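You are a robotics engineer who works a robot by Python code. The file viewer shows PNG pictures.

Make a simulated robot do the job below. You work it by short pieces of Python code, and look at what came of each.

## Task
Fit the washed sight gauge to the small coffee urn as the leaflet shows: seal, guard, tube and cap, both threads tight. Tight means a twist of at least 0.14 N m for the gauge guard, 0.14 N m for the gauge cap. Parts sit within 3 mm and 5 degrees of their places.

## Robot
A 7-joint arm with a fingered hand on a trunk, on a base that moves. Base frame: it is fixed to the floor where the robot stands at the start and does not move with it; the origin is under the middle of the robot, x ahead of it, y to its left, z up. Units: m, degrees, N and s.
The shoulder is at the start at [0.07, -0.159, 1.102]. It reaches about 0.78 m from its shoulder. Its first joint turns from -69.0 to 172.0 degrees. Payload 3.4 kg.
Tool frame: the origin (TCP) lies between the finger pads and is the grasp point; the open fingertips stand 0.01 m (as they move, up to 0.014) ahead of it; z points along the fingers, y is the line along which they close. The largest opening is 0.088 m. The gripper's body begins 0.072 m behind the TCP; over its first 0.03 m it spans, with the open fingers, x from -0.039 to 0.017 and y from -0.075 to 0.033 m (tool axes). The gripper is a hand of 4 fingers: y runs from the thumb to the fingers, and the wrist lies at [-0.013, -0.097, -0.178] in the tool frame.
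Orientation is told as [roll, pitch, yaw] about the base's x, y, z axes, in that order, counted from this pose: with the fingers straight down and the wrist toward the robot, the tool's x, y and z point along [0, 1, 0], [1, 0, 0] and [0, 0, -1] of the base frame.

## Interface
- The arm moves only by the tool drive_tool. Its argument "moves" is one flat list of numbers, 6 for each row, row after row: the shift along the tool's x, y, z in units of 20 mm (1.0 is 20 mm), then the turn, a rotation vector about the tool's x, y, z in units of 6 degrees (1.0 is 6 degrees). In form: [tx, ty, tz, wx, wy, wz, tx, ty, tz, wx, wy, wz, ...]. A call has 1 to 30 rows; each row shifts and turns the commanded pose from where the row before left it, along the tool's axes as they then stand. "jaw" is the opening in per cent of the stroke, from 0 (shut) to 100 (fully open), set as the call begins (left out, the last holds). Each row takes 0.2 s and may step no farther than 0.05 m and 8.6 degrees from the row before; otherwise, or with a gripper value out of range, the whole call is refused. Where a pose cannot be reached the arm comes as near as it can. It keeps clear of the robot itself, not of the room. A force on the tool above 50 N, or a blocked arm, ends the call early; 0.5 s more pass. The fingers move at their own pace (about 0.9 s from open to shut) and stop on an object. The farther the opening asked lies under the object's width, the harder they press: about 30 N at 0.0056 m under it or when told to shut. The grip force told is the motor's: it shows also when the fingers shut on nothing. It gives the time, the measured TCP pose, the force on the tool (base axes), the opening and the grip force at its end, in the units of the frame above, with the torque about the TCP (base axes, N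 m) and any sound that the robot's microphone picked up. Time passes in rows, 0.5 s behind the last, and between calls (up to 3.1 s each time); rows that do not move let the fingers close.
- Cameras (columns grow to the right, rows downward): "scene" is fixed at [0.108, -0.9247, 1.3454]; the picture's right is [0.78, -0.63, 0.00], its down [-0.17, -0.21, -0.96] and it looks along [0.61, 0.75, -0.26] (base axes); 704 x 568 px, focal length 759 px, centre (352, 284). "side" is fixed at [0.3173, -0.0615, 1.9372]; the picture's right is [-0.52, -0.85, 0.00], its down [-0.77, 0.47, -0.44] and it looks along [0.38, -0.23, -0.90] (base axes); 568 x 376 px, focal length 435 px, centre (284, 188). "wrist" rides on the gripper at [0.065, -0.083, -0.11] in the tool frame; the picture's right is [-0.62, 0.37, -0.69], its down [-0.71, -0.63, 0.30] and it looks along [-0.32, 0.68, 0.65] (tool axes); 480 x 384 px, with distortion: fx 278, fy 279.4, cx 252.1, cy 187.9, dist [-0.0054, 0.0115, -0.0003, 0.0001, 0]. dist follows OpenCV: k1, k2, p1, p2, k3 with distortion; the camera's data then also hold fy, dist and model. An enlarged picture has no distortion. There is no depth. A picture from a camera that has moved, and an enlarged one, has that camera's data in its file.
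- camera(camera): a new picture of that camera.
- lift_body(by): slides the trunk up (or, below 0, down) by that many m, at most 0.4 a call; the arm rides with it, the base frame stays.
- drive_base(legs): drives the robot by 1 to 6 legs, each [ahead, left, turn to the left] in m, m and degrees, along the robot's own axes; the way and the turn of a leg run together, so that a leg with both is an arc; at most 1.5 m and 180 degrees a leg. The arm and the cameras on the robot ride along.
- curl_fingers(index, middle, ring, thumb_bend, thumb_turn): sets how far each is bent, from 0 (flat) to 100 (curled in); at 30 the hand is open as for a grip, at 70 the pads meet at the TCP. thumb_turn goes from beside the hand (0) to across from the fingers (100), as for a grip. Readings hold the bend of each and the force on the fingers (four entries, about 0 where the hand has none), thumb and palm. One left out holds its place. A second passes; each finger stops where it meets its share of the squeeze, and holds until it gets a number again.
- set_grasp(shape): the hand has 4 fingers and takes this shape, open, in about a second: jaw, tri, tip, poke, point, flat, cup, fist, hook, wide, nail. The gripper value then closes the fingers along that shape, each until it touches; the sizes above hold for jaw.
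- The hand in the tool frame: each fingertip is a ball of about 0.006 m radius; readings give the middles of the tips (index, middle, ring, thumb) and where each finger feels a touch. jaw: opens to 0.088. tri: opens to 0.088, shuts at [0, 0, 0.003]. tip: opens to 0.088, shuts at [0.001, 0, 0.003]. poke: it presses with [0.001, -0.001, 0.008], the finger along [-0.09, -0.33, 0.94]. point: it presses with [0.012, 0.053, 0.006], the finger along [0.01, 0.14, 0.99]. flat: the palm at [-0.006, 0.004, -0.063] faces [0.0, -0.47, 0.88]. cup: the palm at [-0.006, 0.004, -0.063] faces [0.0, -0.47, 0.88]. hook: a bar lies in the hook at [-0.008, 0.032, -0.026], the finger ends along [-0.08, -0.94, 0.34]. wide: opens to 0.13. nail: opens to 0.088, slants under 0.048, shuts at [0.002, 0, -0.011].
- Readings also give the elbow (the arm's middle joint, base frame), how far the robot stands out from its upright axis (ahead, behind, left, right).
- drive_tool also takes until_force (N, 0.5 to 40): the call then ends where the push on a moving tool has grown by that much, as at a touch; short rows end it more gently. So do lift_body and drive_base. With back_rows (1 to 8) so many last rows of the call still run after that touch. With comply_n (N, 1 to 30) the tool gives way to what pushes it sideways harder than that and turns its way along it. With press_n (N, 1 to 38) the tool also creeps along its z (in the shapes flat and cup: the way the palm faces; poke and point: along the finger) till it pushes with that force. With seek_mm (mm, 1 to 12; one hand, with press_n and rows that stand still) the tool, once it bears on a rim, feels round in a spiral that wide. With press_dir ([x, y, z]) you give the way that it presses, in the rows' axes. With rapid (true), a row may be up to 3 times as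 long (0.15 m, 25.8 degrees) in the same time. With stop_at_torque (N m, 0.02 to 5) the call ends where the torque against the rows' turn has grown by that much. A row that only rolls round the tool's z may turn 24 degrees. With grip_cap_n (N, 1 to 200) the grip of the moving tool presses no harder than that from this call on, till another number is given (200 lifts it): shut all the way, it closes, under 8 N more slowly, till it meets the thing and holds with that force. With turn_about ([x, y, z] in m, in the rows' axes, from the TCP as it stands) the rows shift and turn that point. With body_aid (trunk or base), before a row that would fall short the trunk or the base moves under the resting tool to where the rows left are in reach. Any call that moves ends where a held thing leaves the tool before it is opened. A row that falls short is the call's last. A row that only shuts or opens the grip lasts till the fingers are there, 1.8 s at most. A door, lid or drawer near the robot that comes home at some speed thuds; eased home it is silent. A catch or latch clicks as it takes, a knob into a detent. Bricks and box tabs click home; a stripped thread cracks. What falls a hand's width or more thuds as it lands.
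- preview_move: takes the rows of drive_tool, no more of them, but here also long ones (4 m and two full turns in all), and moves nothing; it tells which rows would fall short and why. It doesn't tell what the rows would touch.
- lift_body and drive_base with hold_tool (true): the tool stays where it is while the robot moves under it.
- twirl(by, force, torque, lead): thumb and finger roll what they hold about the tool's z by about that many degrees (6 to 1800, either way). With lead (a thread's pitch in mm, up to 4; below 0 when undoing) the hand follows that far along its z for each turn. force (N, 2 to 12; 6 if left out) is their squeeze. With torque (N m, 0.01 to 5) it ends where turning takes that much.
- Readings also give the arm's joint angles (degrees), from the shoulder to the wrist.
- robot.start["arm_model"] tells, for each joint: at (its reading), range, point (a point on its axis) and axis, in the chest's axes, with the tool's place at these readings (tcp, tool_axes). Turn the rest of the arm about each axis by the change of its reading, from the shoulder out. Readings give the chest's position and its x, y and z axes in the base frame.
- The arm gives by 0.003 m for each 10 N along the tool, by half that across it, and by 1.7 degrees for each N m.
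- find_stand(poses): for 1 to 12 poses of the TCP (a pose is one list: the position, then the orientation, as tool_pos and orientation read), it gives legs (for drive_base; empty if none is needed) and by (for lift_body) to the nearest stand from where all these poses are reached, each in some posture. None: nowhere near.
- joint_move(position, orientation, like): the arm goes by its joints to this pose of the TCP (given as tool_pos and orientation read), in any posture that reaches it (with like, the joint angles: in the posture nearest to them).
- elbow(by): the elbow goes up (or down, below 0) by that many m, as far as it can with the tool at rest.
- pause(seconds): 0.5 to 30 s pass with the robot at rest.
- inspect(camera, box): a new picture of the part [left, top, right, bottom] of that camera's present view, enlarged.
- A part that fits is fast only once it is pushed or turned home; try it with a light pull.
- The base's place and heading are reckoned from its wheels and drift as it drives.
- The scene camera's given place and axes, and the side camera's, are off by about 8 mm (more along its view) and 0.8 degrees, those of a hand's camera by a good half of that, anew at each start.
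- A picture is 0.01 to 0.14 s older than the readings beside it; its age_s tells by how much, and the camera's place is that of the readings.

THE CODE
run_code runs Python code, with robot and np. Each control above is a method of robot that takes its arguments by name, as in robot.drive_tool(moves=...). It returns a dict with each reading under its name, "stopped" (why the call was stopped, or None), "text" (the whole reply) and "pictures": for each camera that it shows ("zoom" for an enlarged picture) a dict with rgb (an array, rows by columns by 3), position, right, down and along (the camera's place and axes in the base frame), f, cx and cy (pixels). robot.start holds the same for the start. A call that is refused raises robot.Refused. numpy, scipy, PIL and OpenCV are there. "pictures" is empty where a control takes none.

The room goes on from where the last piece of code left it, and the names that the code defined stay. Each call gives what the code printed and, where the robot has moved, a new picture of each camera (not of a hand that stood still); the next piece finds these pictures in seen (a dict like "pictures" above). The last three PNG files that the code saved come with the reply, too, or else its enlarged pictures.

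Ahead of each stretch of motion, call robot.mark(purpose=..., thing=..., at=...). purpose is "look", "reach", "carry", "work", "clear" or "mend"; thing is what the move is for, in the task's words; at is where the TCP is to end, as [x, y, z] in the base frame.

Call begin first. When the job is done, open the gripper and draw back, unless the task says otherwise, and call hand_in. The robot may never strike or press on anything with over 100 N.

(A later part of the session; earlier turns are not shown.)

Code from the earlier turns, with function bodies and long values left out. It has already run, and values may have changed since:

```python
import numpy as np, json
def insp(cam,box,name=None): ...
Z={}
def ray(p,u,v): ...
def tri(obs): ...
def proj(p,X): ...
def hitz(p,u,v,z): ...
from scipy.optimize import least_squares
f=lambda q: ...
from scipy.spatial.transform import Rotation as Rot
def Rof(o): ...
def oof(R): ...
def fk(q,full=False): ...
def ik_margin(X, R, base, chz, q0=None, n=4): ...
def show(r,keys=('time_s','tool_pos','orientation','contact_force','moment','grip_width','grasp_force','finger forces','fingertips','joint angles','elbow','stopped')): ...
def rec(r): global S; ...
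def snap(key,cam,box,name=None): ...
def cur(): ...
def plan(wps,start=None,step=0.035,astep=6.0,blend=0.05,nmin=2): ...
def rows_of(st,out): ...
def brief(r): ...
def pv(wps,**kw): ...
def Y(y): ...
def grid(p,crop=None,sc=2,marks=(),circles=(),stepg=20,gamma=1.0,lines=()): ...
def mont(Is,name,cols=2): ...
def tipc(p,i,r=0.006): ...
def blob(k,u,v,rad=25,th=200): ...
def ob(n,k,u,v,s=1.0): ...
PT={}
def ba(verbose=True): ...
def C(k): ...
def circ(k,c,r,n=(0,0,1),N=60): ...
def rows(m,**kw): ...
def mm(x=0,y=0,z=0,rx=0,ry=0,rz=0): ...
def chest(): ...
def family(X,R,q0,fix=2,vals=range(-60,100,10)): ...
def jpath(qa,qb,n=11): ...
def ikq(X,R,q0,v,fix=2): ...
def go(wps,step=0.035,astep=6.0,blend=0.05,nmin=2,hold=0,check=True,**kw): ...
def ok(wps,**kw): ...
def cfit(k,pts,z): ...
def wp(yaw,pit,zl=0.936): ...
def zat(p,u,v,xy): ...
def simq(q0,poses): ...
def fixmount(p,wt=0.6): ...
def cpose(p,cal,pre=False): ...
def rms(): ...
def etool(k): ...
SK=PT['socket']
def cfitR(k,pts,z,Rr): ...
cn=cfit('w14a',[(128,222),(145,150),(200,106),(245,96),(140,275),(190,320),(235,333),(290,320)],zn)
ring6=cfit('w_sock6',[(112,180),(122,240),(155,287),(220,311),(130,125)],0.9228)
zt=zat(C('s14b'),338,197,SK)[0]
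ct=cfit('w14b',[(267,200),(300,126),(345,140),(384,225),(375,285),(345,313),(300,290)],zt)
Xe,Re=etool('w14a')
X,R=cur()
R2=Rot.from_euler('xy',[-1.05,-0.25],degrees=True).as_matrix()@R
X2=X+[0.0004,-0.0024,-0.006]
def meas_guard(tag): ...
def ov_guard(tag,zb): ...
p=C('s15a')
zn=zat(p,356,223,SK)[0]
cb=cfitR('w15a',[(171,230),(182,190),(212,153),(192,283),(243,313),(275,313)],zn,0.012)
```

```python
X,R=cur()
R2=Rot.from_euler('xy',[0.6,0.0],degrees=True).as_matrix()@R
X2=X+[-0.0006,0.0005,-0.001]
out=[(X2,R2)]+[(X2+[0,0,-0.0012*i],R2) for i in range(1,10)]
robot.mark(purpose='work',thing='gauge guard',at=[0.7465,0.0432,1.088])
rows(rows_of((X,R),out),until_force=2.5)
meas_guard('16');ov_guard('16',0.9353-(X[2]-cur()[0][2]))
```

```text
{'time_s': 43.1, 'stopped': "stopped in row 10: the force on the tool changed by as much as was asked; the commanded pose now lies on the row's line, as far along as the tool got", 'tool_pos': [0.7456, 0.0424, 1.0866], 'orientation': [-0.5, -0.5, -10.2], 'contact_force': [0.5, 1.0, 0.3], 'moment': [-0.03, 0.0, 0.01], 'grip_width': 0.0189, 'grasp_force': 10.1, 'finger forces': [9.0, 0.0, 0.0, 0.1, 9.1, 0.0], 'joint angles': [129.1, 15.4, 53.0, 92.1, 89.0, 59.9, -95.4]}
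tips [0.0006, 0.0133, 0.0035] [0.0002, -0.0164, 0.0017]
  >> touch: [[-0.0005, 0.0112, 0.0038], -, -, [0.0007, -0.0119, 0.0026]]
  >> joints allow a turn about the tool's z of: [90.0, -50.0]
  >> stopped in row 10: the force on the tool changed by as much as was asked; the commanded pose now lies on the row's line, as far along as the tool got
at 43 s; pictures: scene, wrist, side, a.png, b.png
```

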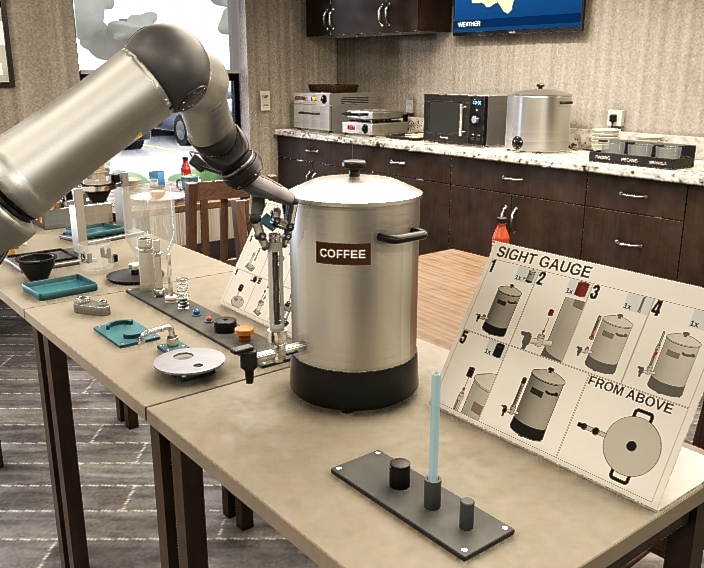

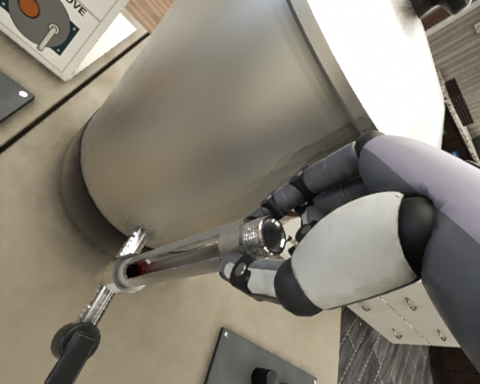

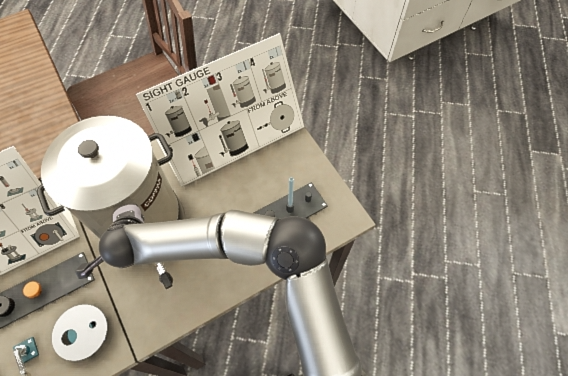

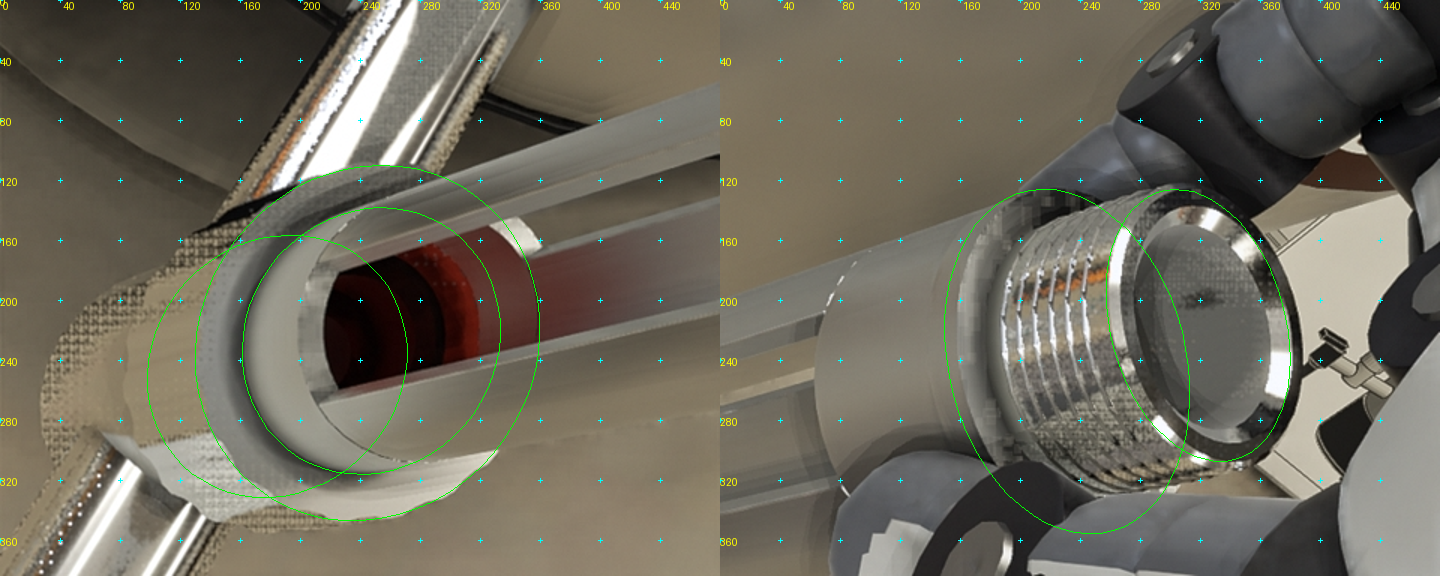

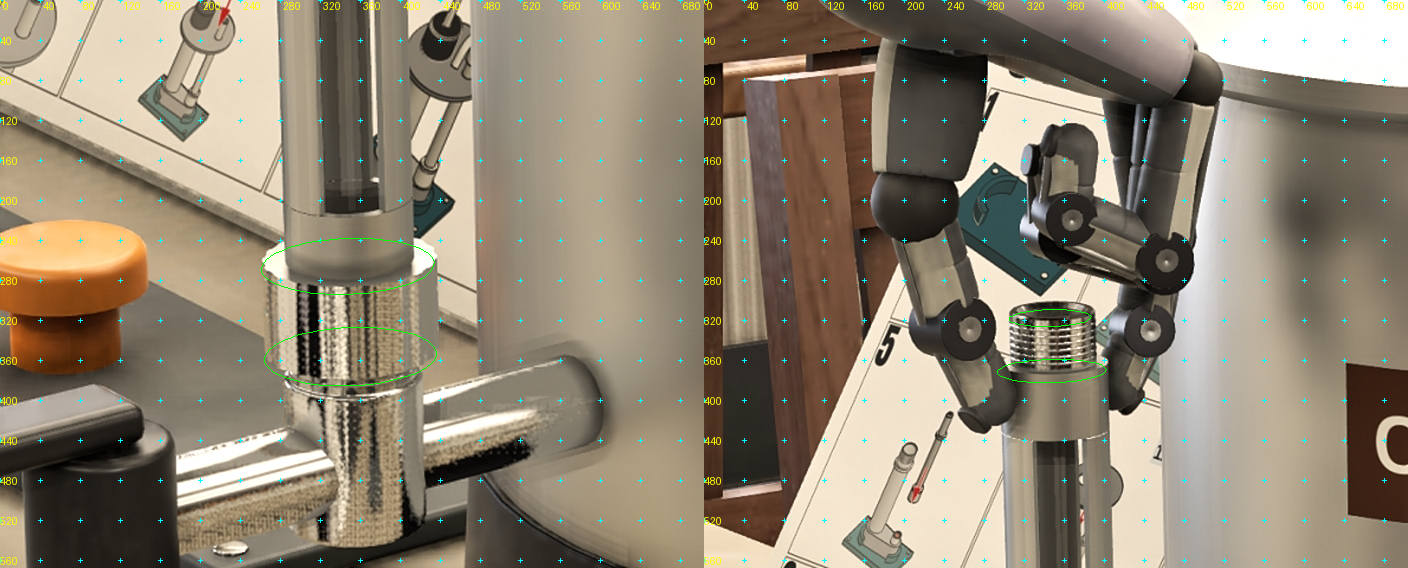

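```python
robot.mark(purpose='work',thing='gauge guard',at=[0.7456,0.0424,1.083])
r=rec(robot.twirl(by=360,force=7,torque=0.18,lead=1.5));brief(r)
meas_guard('17');ov_guard('17',0.9283)
```

```text
{'time_s': 63.6, 'stopped': None, 'tool_pos': [0.7456, 0.0427, 1.0867], 'orientation': [-0.5, -0.5, -10.2], 'contact_force': [0.0, 0.0, 0.0], 'moment': [0.03, -0.02, 0.01], 'grip_width': 0.0239, 'grasp_force': 0.0, 'finger forces': [0.1, 0.0, 0.0, 0.1, 0.1, 0.1], 'joint angles': [129.0, 15.3, 52.9, 92.2, 88.8, 59.7, -95.2]}
tips [0.0065, 0.0169, 0.0045] [-0.0063, -0.0192, 0.0033]
  >> fingers rolled: 366.0
  >> strokes: 10
at 64 s; pictures: scene, wrist, side, a.png, b.png
```

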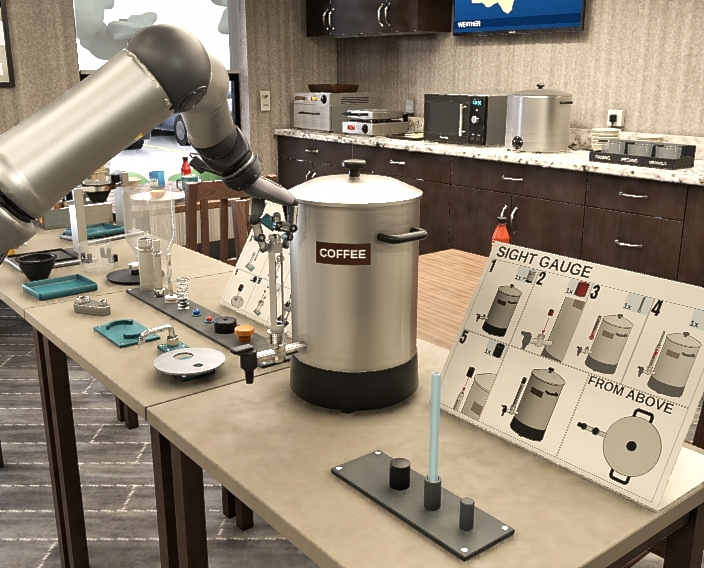

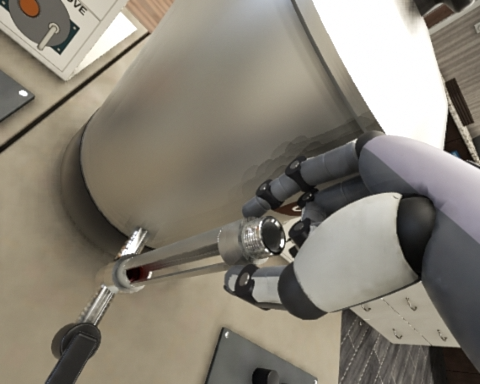

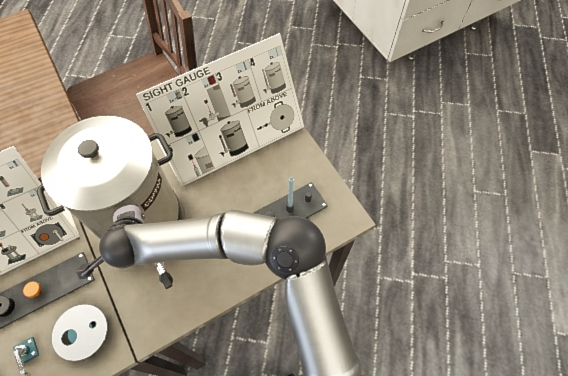

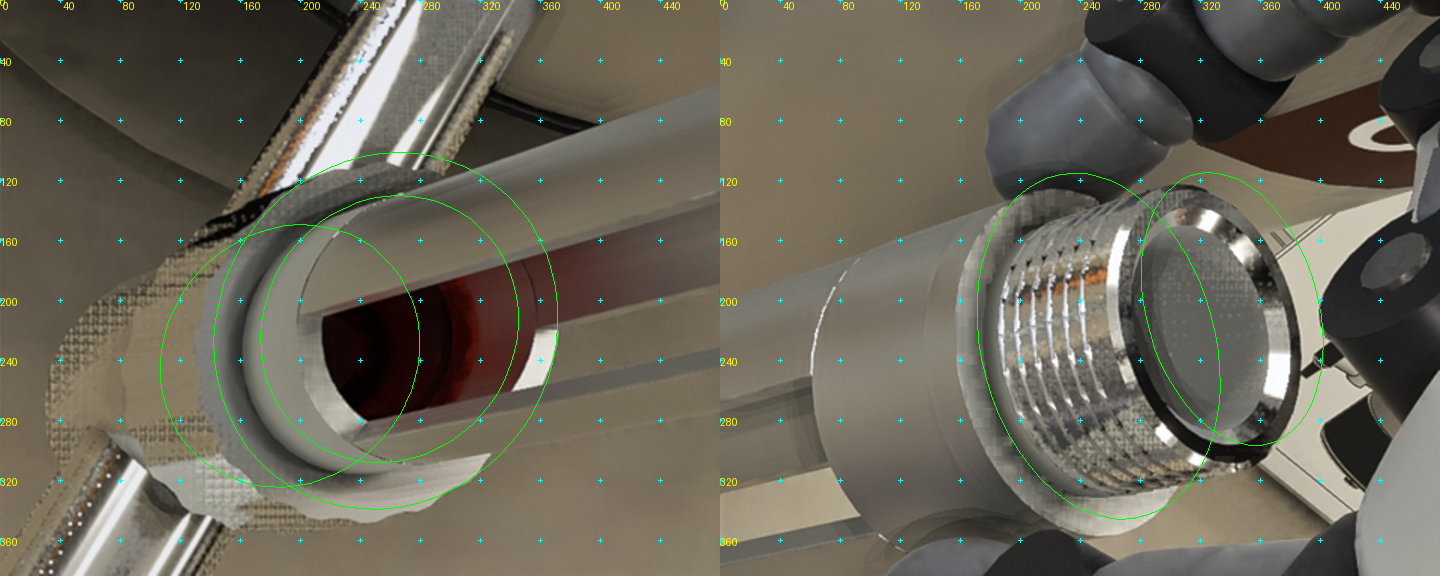

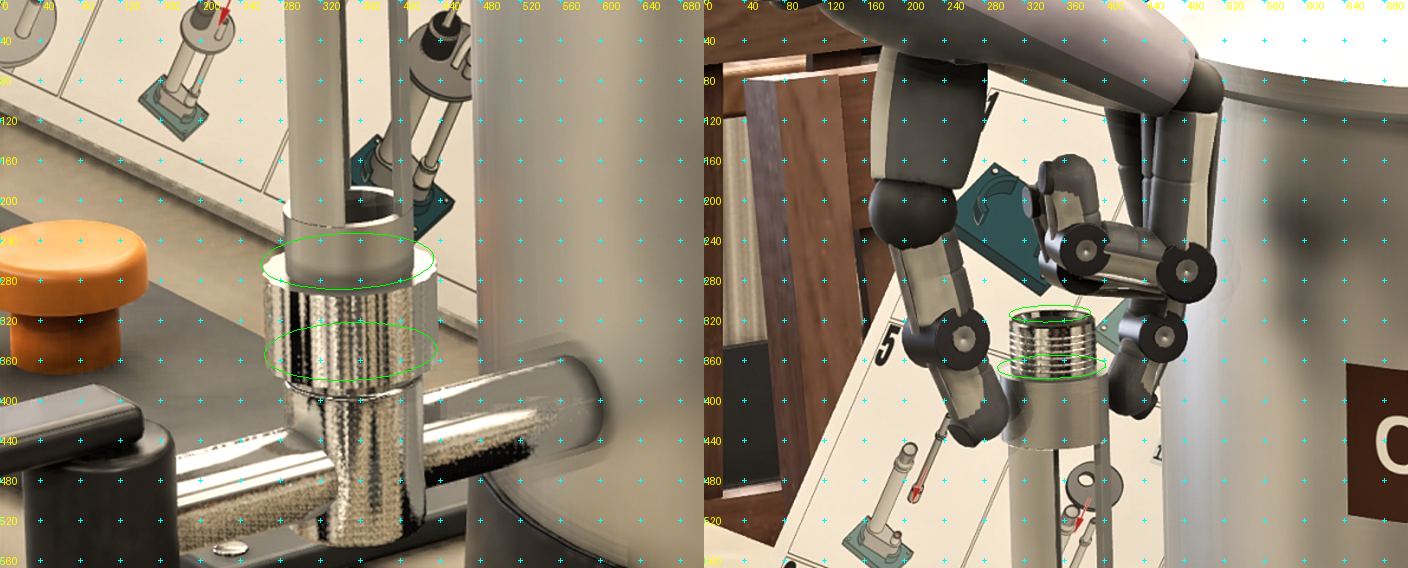

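```python
robot.mark(purpose='work',thing='gauge guard',at=[0.7456,0.0424,1.082])
r=rec(robot.twirl(by=900,force=7,torque=0.19,lead=2));brief(r)
meas_guard('18');ov_guard('18',0.9235)
```

```text
{'time_s': 125.0, 'stopped': None, 'tool_pos': [0.7437, 0.0424, 1.075], 'orientation': [0.3, -0.9, -79.7], 'contact_force': [-1.0, 0.6, 0.8], 'moment': [-0.02, -0.04, 0.04], 'grip_width': 0.0274, 'grasp_force': 0.1, 'finger forces': [0.1, 0.7, 0.0, 0.1, 0.6, 0.0], 'joint angles': [117.6, -7.8, 50.2, 55.8, 108.3, 98.8, -51.8]}
tips [-0.0004, 0.0183, 0.0036] [-0.005, -0.0171, 0.0009]
  >> mean force: [-1.77, -0.66, 0.65]
  >> touch: [-, [-0.0054, 0.0054, -0.026], -, [-0.0033, -0.0108, 0.0014]]
  >> fingers rolled: 721.0
  >> strokes: 17
at 125 s; pictures: scene, wrist, side, a.png, b.png
```

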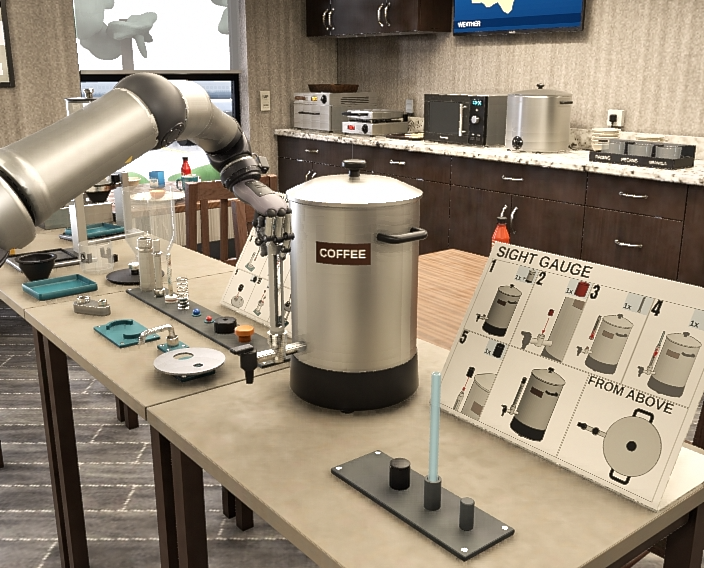

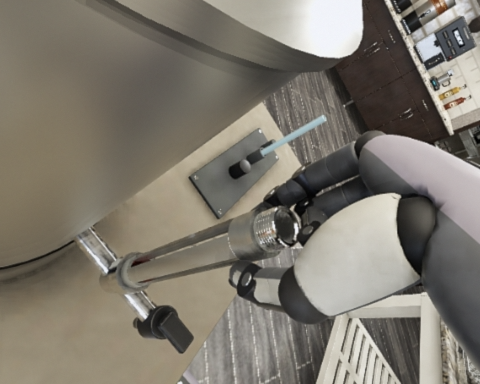

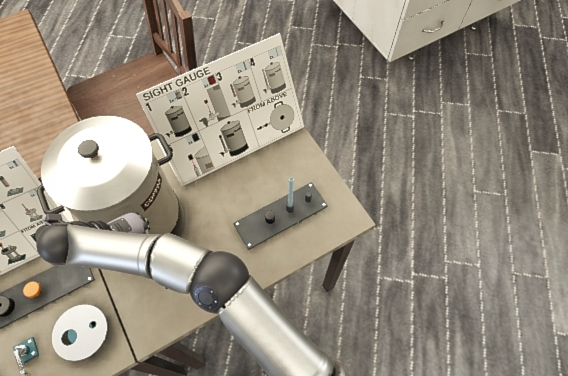

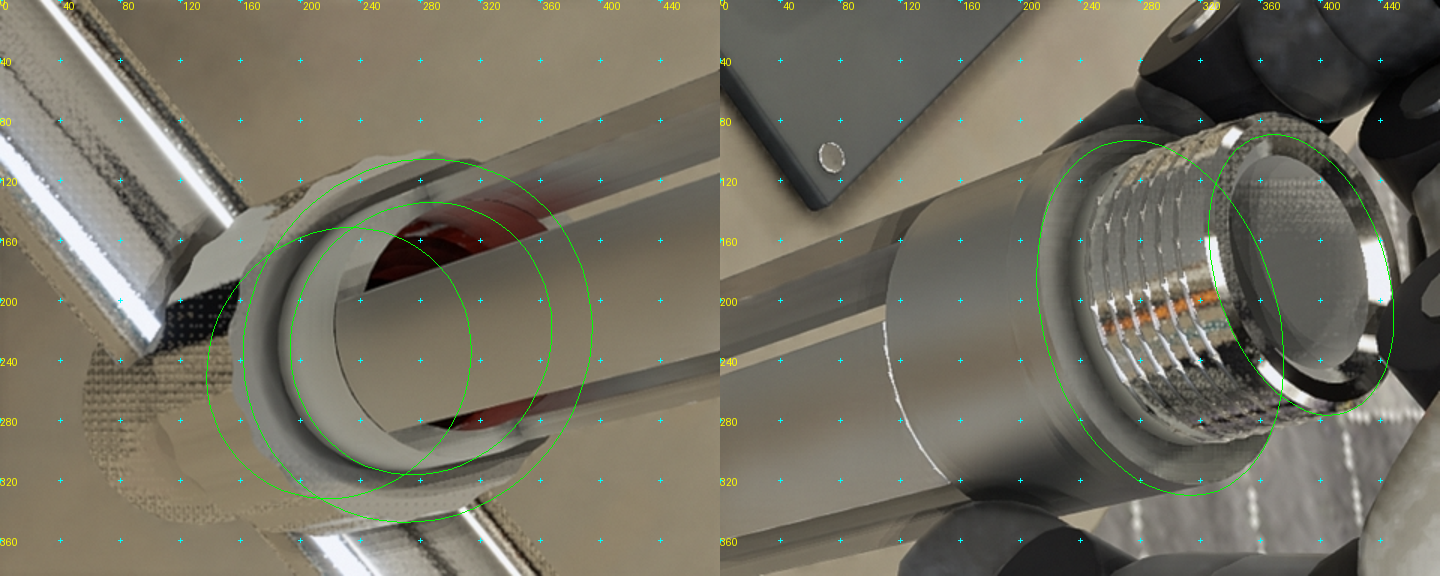

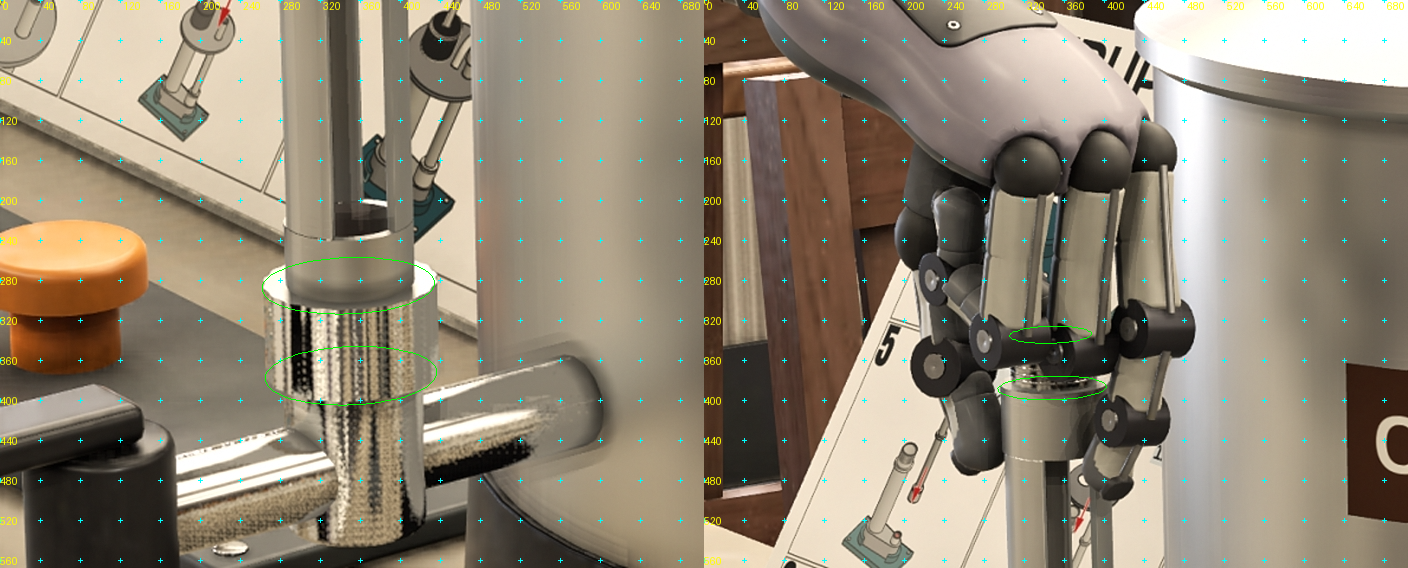

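```python
print(S['text']);print({k:v for k,v in S.items() if k not in('text','pictures')})
snap('s18u','scene',[200,120,440,425],'a');snap('d18u','side',[20,105,215,295],'b')
```

```text
time_s: 125.0
tool_pos: [0.7437, 0.0424, 1.075]
orientation: [0.3, -0.9, -79.7]
contact_force: [-1.0, 0.6, 0.8]
mean force: [-1.77, -0.66, 0.65]
moment: [-0.02, -0.04, 0.04]
grip_width: 0.0274
grasp_force: 0.1
shape: tip
bend: [59.0, 100.0, 100.0, 57.0, 100.0]
finger forces: [0.1, 0.7, 0.0, 0.1, 0.6, 0.0]
fingertips: [[-0.0004, 0.0183, 0.0036], [-0.0071, -0.0016, -0.0501], [-0.021, -0.0033, -0.0557], [-0.005, -0.0171, 0.0009]]
touch: [-, [-0.0054, 0.0054, -0.026], -, [-0.0033, -0.0108, 0.0014]]
joint angles: [117.6, -7.8, 50.2, 55.8, 108.3, 98.8, -51.8]
elbow: [0.5021, -0.0602, 1.3013]
trunk travel left (down, up): [-0.814, 0.026]
robot x, y, heading: [0.1796, 0.0404, -0.1]
stands out: [0.629, 0.243, 0.245, 0.245]
chest position: [0.1792, 0.0386, 1.1923]
chest axes: [[1.0, -0.0013, -0.0007], [0.0013, 1.0, 0.0002], [0.0007, -0.0002, 1.0]]
fingers rolled: 721.0
strokes: 17
{'stopped': None, 'time_s': 125.0, 'tool_pos': [0.7437, 0.0424, 1.075], 'orientation': [0.3, -0.9, -79.7], 'contact_force': [-1.0, 0.6, 0.8], 'mean force': [-1.77, -0.66, 0.65], 'moment': [-0.02, -0.04, 0.04], 'grip_width': 0.0274, 'grasp_force': 0.1, 'shape': 'tip', 'bend': [59.0, 100.0, 100.0, 57.0, 100.0], 'finger forces': [0.1, 0.7, 0.0, 0.1, 0.6, 0.0], 'fingertips': [[-0.0004, 0.0183, 0.0036], [-0.0071, -0.0016, -0.0501], [-0.021, -0.0033, -0.0557], [-0.005, -0.0171, 0.0009]], 'touch': [None, [-0.0054, 0.0054, -0.026], None, [-0.0033, -0.0108, 0.0014]], 'joint angles': [117.6, -7.8, 50.2, 55.8, 108.3, 98.8, -51.8], 'elbow': [0.5021, -0.0602, 1.3013], 'trunk travel left (down, up)': [-0.814, 0.026], 'robot x, y, heading':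 [0.1796, 0.0404, -0.1], 'stands out': [0.629, 0.243, 0.245, 0.245], 'chest position': [0.1792, 0.0386, 1.1923], 'chest axes': [[1.0, -0.0013, -0.0007], [0.0013, 1.0, 0.0002], [0.0007, -0.0002, 1.0]], 'fingers rolled': 721.0, 'strokes': 17}
at 125 s; pictures: a.png, b.png
```

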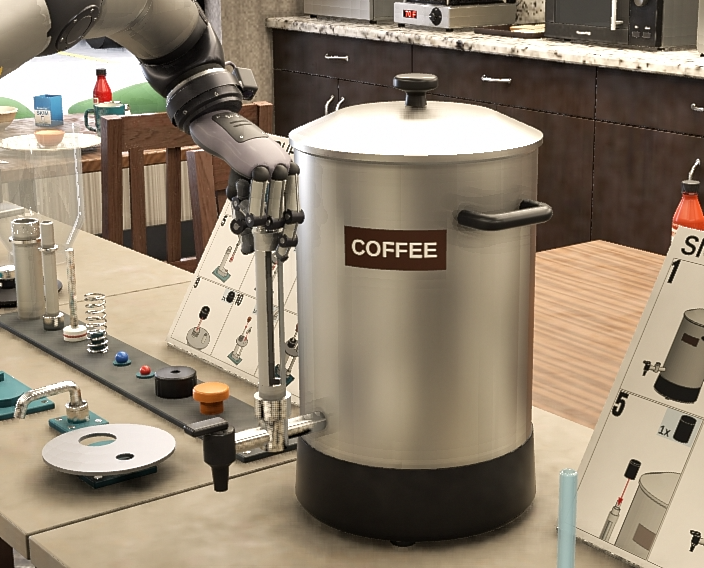

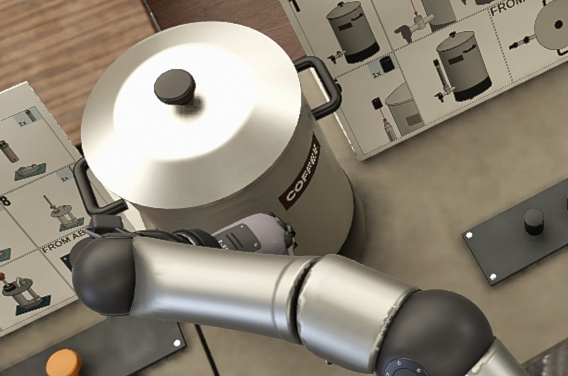

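```python
X,R=cur()
robot.mark(purpose='reach',thing='gauge guard',at=[0.7458,0.0426,1.084])
go([([0.7445,0.0425,1.0825],Y(-76)),([0.7458,0.0426,1.0838],Y(0))],astep=7,step=0.006,blend=0.001,jaw=38,grip_cap_n=22)
meas_guard('19');ov_guard('19',0.9238)
```

```text
{'time_s': 128.6, 'stopped': None, 'tool_pos': [0.7449, 0.0418, 1.0824], 'orientation': [-0.2, -0.2, 0.0], 'contact_force': [-0.3, 0.0, -0.4], 'moment': [0.03, -0.02, 0.0], 'grip_width': 0.0328, 'grasp_force': 0.1, 'finger forces': [0.0, 0.0, 0.0, 0.0, 0.0, 0.1], 'joint angles': [126.4, 20.4, 55.8, 94.3, 86.1, 55.8, -104.8]}
tips [0.0002, 0.0229, 0.0024] [0.0, -0.0234, 0.0027]
  >> joints allow a turn about the tool's z of: [100.0, -40.0]
at 129 s; pictures: scene, wrist, side, a.png, b.png
```

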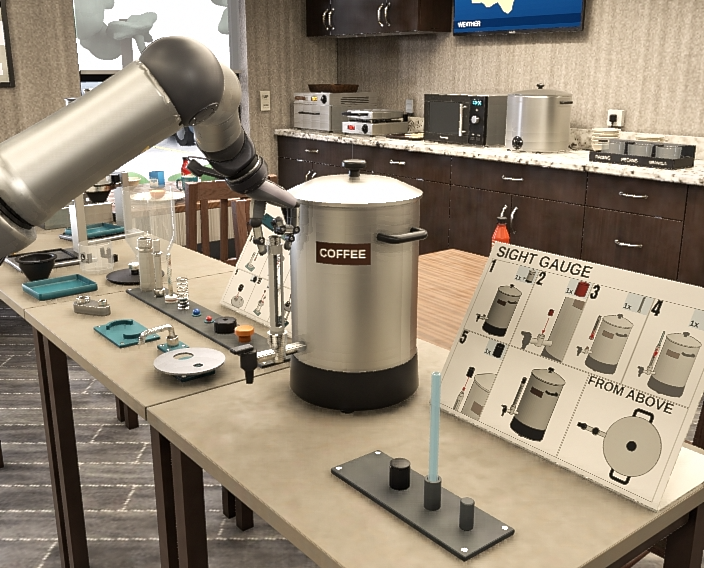

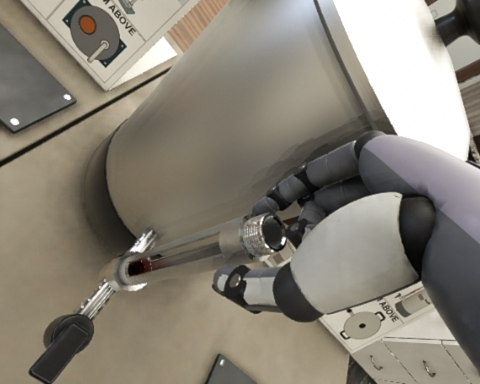

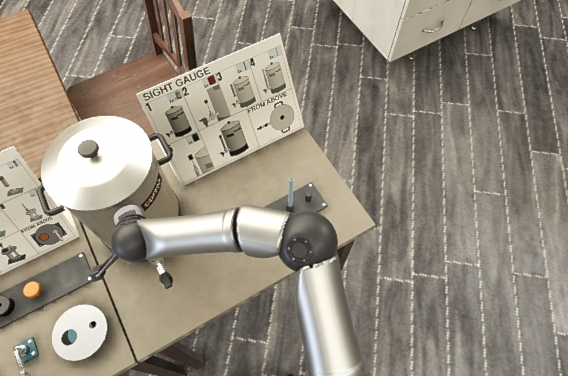

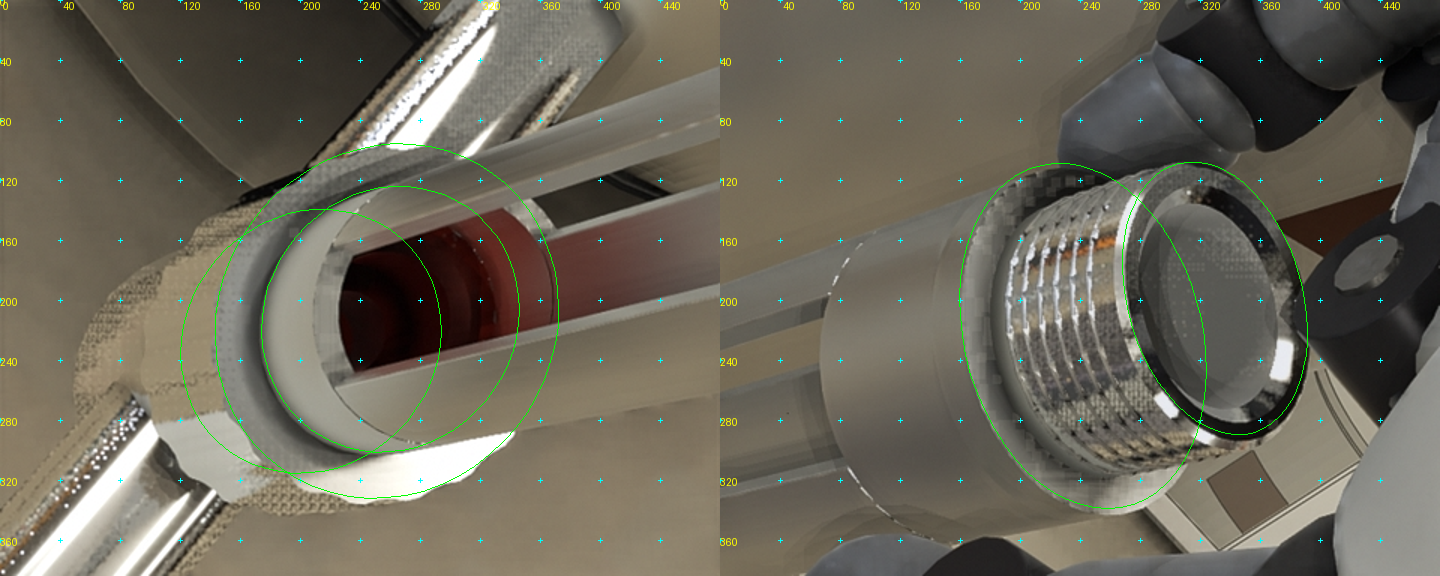

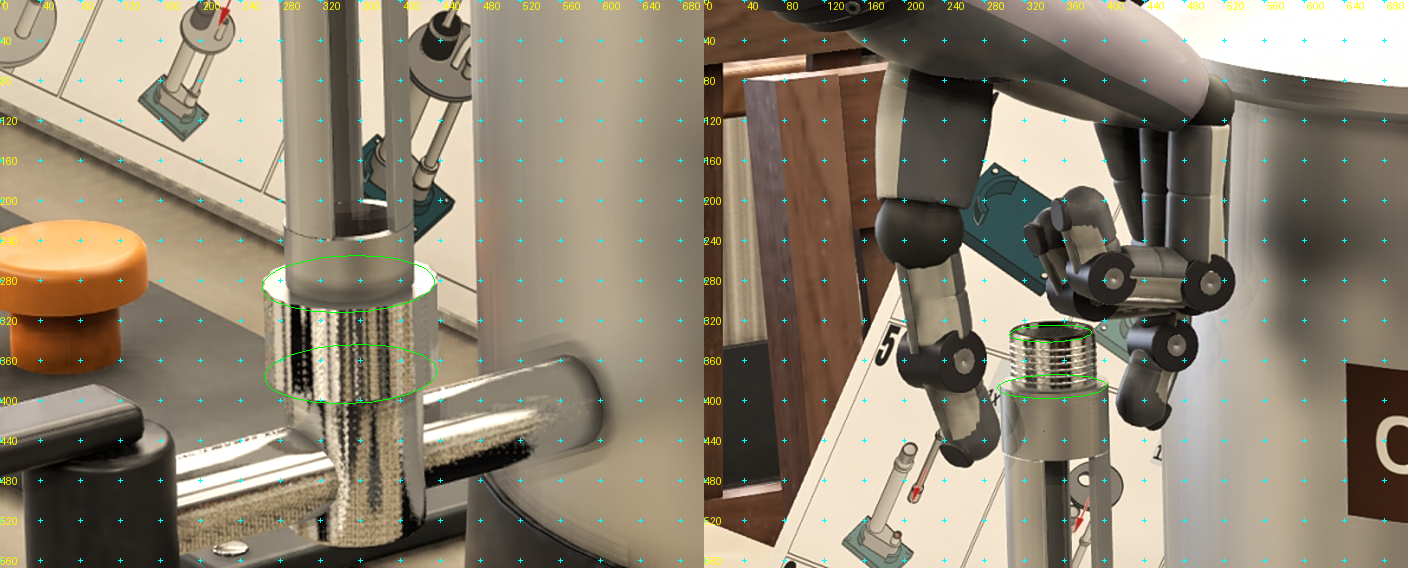

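```python
robot.mark(purpose='work',thing='gauge guard',at=[0.7456,0.0433,1.083])
rows([mm(1.5,0.6,-0.6),mm(),mm(),mm()],jaw=0,grip_cap_n=22)
snap('s20a','scene',[245,300,310,365])
r=rows([mm(rz=2.5)]*16,stop_at_torque=0.19)
snap('s21a','scene',[245,300,310,365]);snap('s21b','scene',[235,190,315,270]);snap('w21b','wrist',[205,190,305,270],'b')
mont([grid(Z[k],sc=1,stepg=40) for k in ('s20a','s21a','s21b')],'a')
```

```text
{'time_s': 130.7, 'stopped': None, 'tool_pos': [0.7467, 0.0424, 1.0829], 'orientation': [-0.1, -0.1, -0.1], 'contact_force': [-1.5, -1.1, 0.4], 'moment': [-0.02, 0.02, -0.03], 'grip_width': 0.0141, 'grasp_force': 22.4, 'finger forces': [20.1, 0.1, 0.0, 0.0, 21.8, 0.0], 'joint angles': [126.3, 20.1, 55.9, 93.8, 86.3, 55.9, -105.0]}
tips [0.0003, 0.0126, 0.0026] [-0.0002, -0.0162, 0.0033]
  >> mean force: [-0.93, -0.33, -0.05]
  >> touch: [[-0.0003, 0.0106, 0.0031], -, -, [0.0002, -0.0116, 0.003]]
  >> joints allow a turn about the tool's z of: [100.0, -40.0]
{'time_s': 133.5, 'stopped': 'stopped in row 10: the torque grew by the amount asked; the commanded pose is now the measured one', 'tool_pos': [0.7463, 0.0435, 1.0822], 'orientation': [0.0, -0.1, -21.1], 'contact_force': [0.1, 1.2, 0.9], 'moment': [0.03, 0.03, 0.19], 'grip_width': 0.0132, 'grasp_force': 22.1, 'finger forces': [24.9, 0.0, 0.1, 0.0, 24.0, 0.0], 'joint angles': [127.0, 12.6, 54.4, 89.2, 89.3, 66.8, -86.1]}
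tips [0.0013, 0.0133, 0.0039] [-0.0032, -0.0168, 0.0022]
  >> touch: [[0.0003, 0.0111, 0.0034], -, -, [-0.0031, -0.0121, 0.0014]]
  >> joints allow a turn about the tool's z of: [80.0, -60.0]
  >> stopped in row 10: the torque grew by the amount asked; the commanded pose is now the measured one
at 133 s; pictures: scene, wrist, side, b.png, a.png
```

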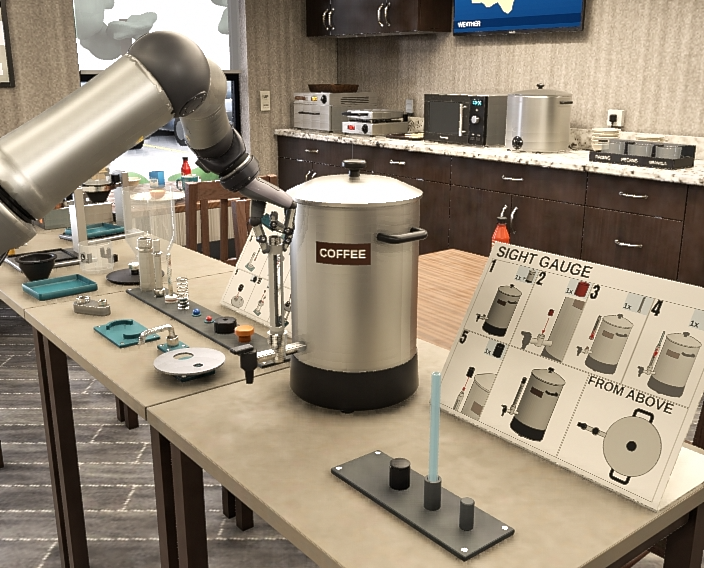

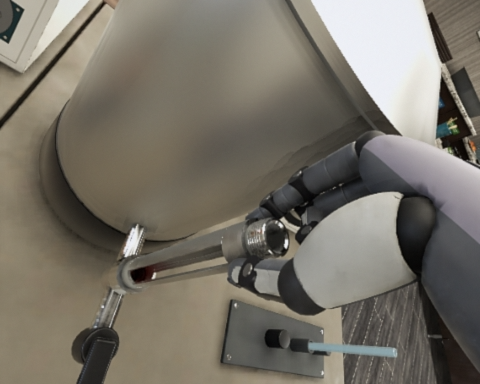

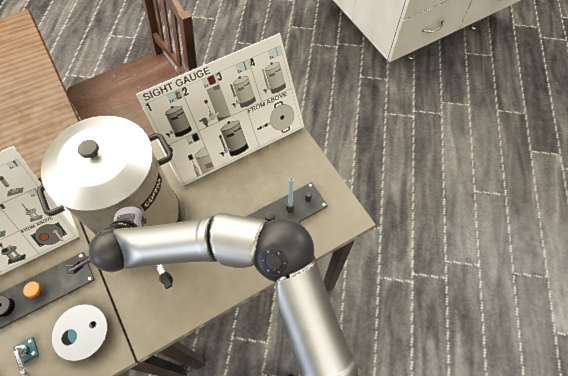

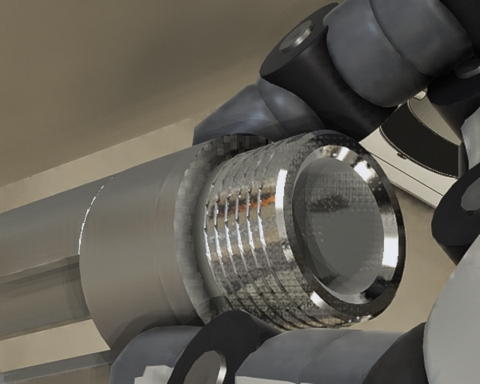

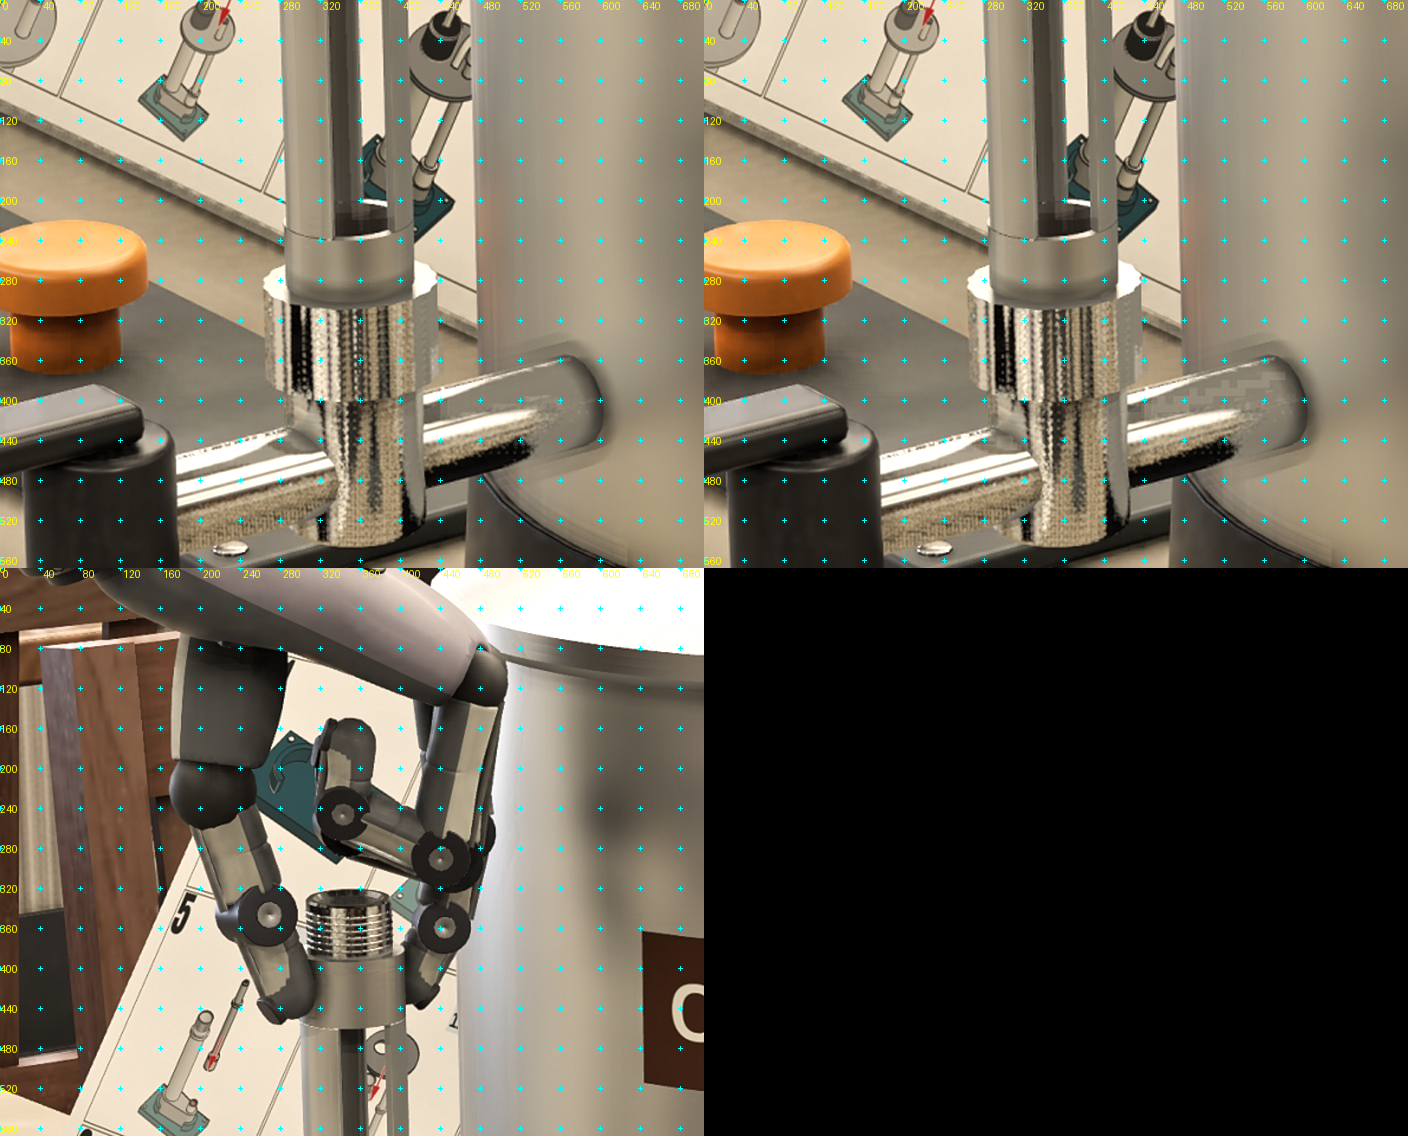

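```python
for i in range(3):
    r=rec(robot.pause(seconds=0.5));print(r['moment'],r['contact_force'],r['tool_pos'],r['orientation'])
p=C('s_tall')
print(PT['tube'])
snap('s_t1','scene',[405,360,465,420]);snap('s_t2','scene',[405,460,465,520])
mont([grid(Z[k],sc=1,stepg=40) for k in ('s_t1','s_t2')],'a')
snap('s_leaf4','scene',[635,300,704,400],'b');snap('s_leaf5','scene',[455,335,515,405],'c')
```

```text
[-0.02, 0.02, 0.26] [0.0, -1.7, 1.2] [0.746, 0.043, 1.0822] [0.1, -0.1, -21.0]
[-0.03, 0.01, 0.24] [-1.0, -1.2, 0.2] [0.7462, 0.0431, 1.0821] [0.1, 0.0, -21.0]
[-0.01, -0.02, 0.27] [-1.6, -2.0, 0.7] [0.746, 0.0428, 1.0821] [0.1, -0.1, -21.0]
[ 0.7288 -0.3321  0.9928]
at 135 s; pictures: scene, wrist, side, a.png, b.png, c.png
```

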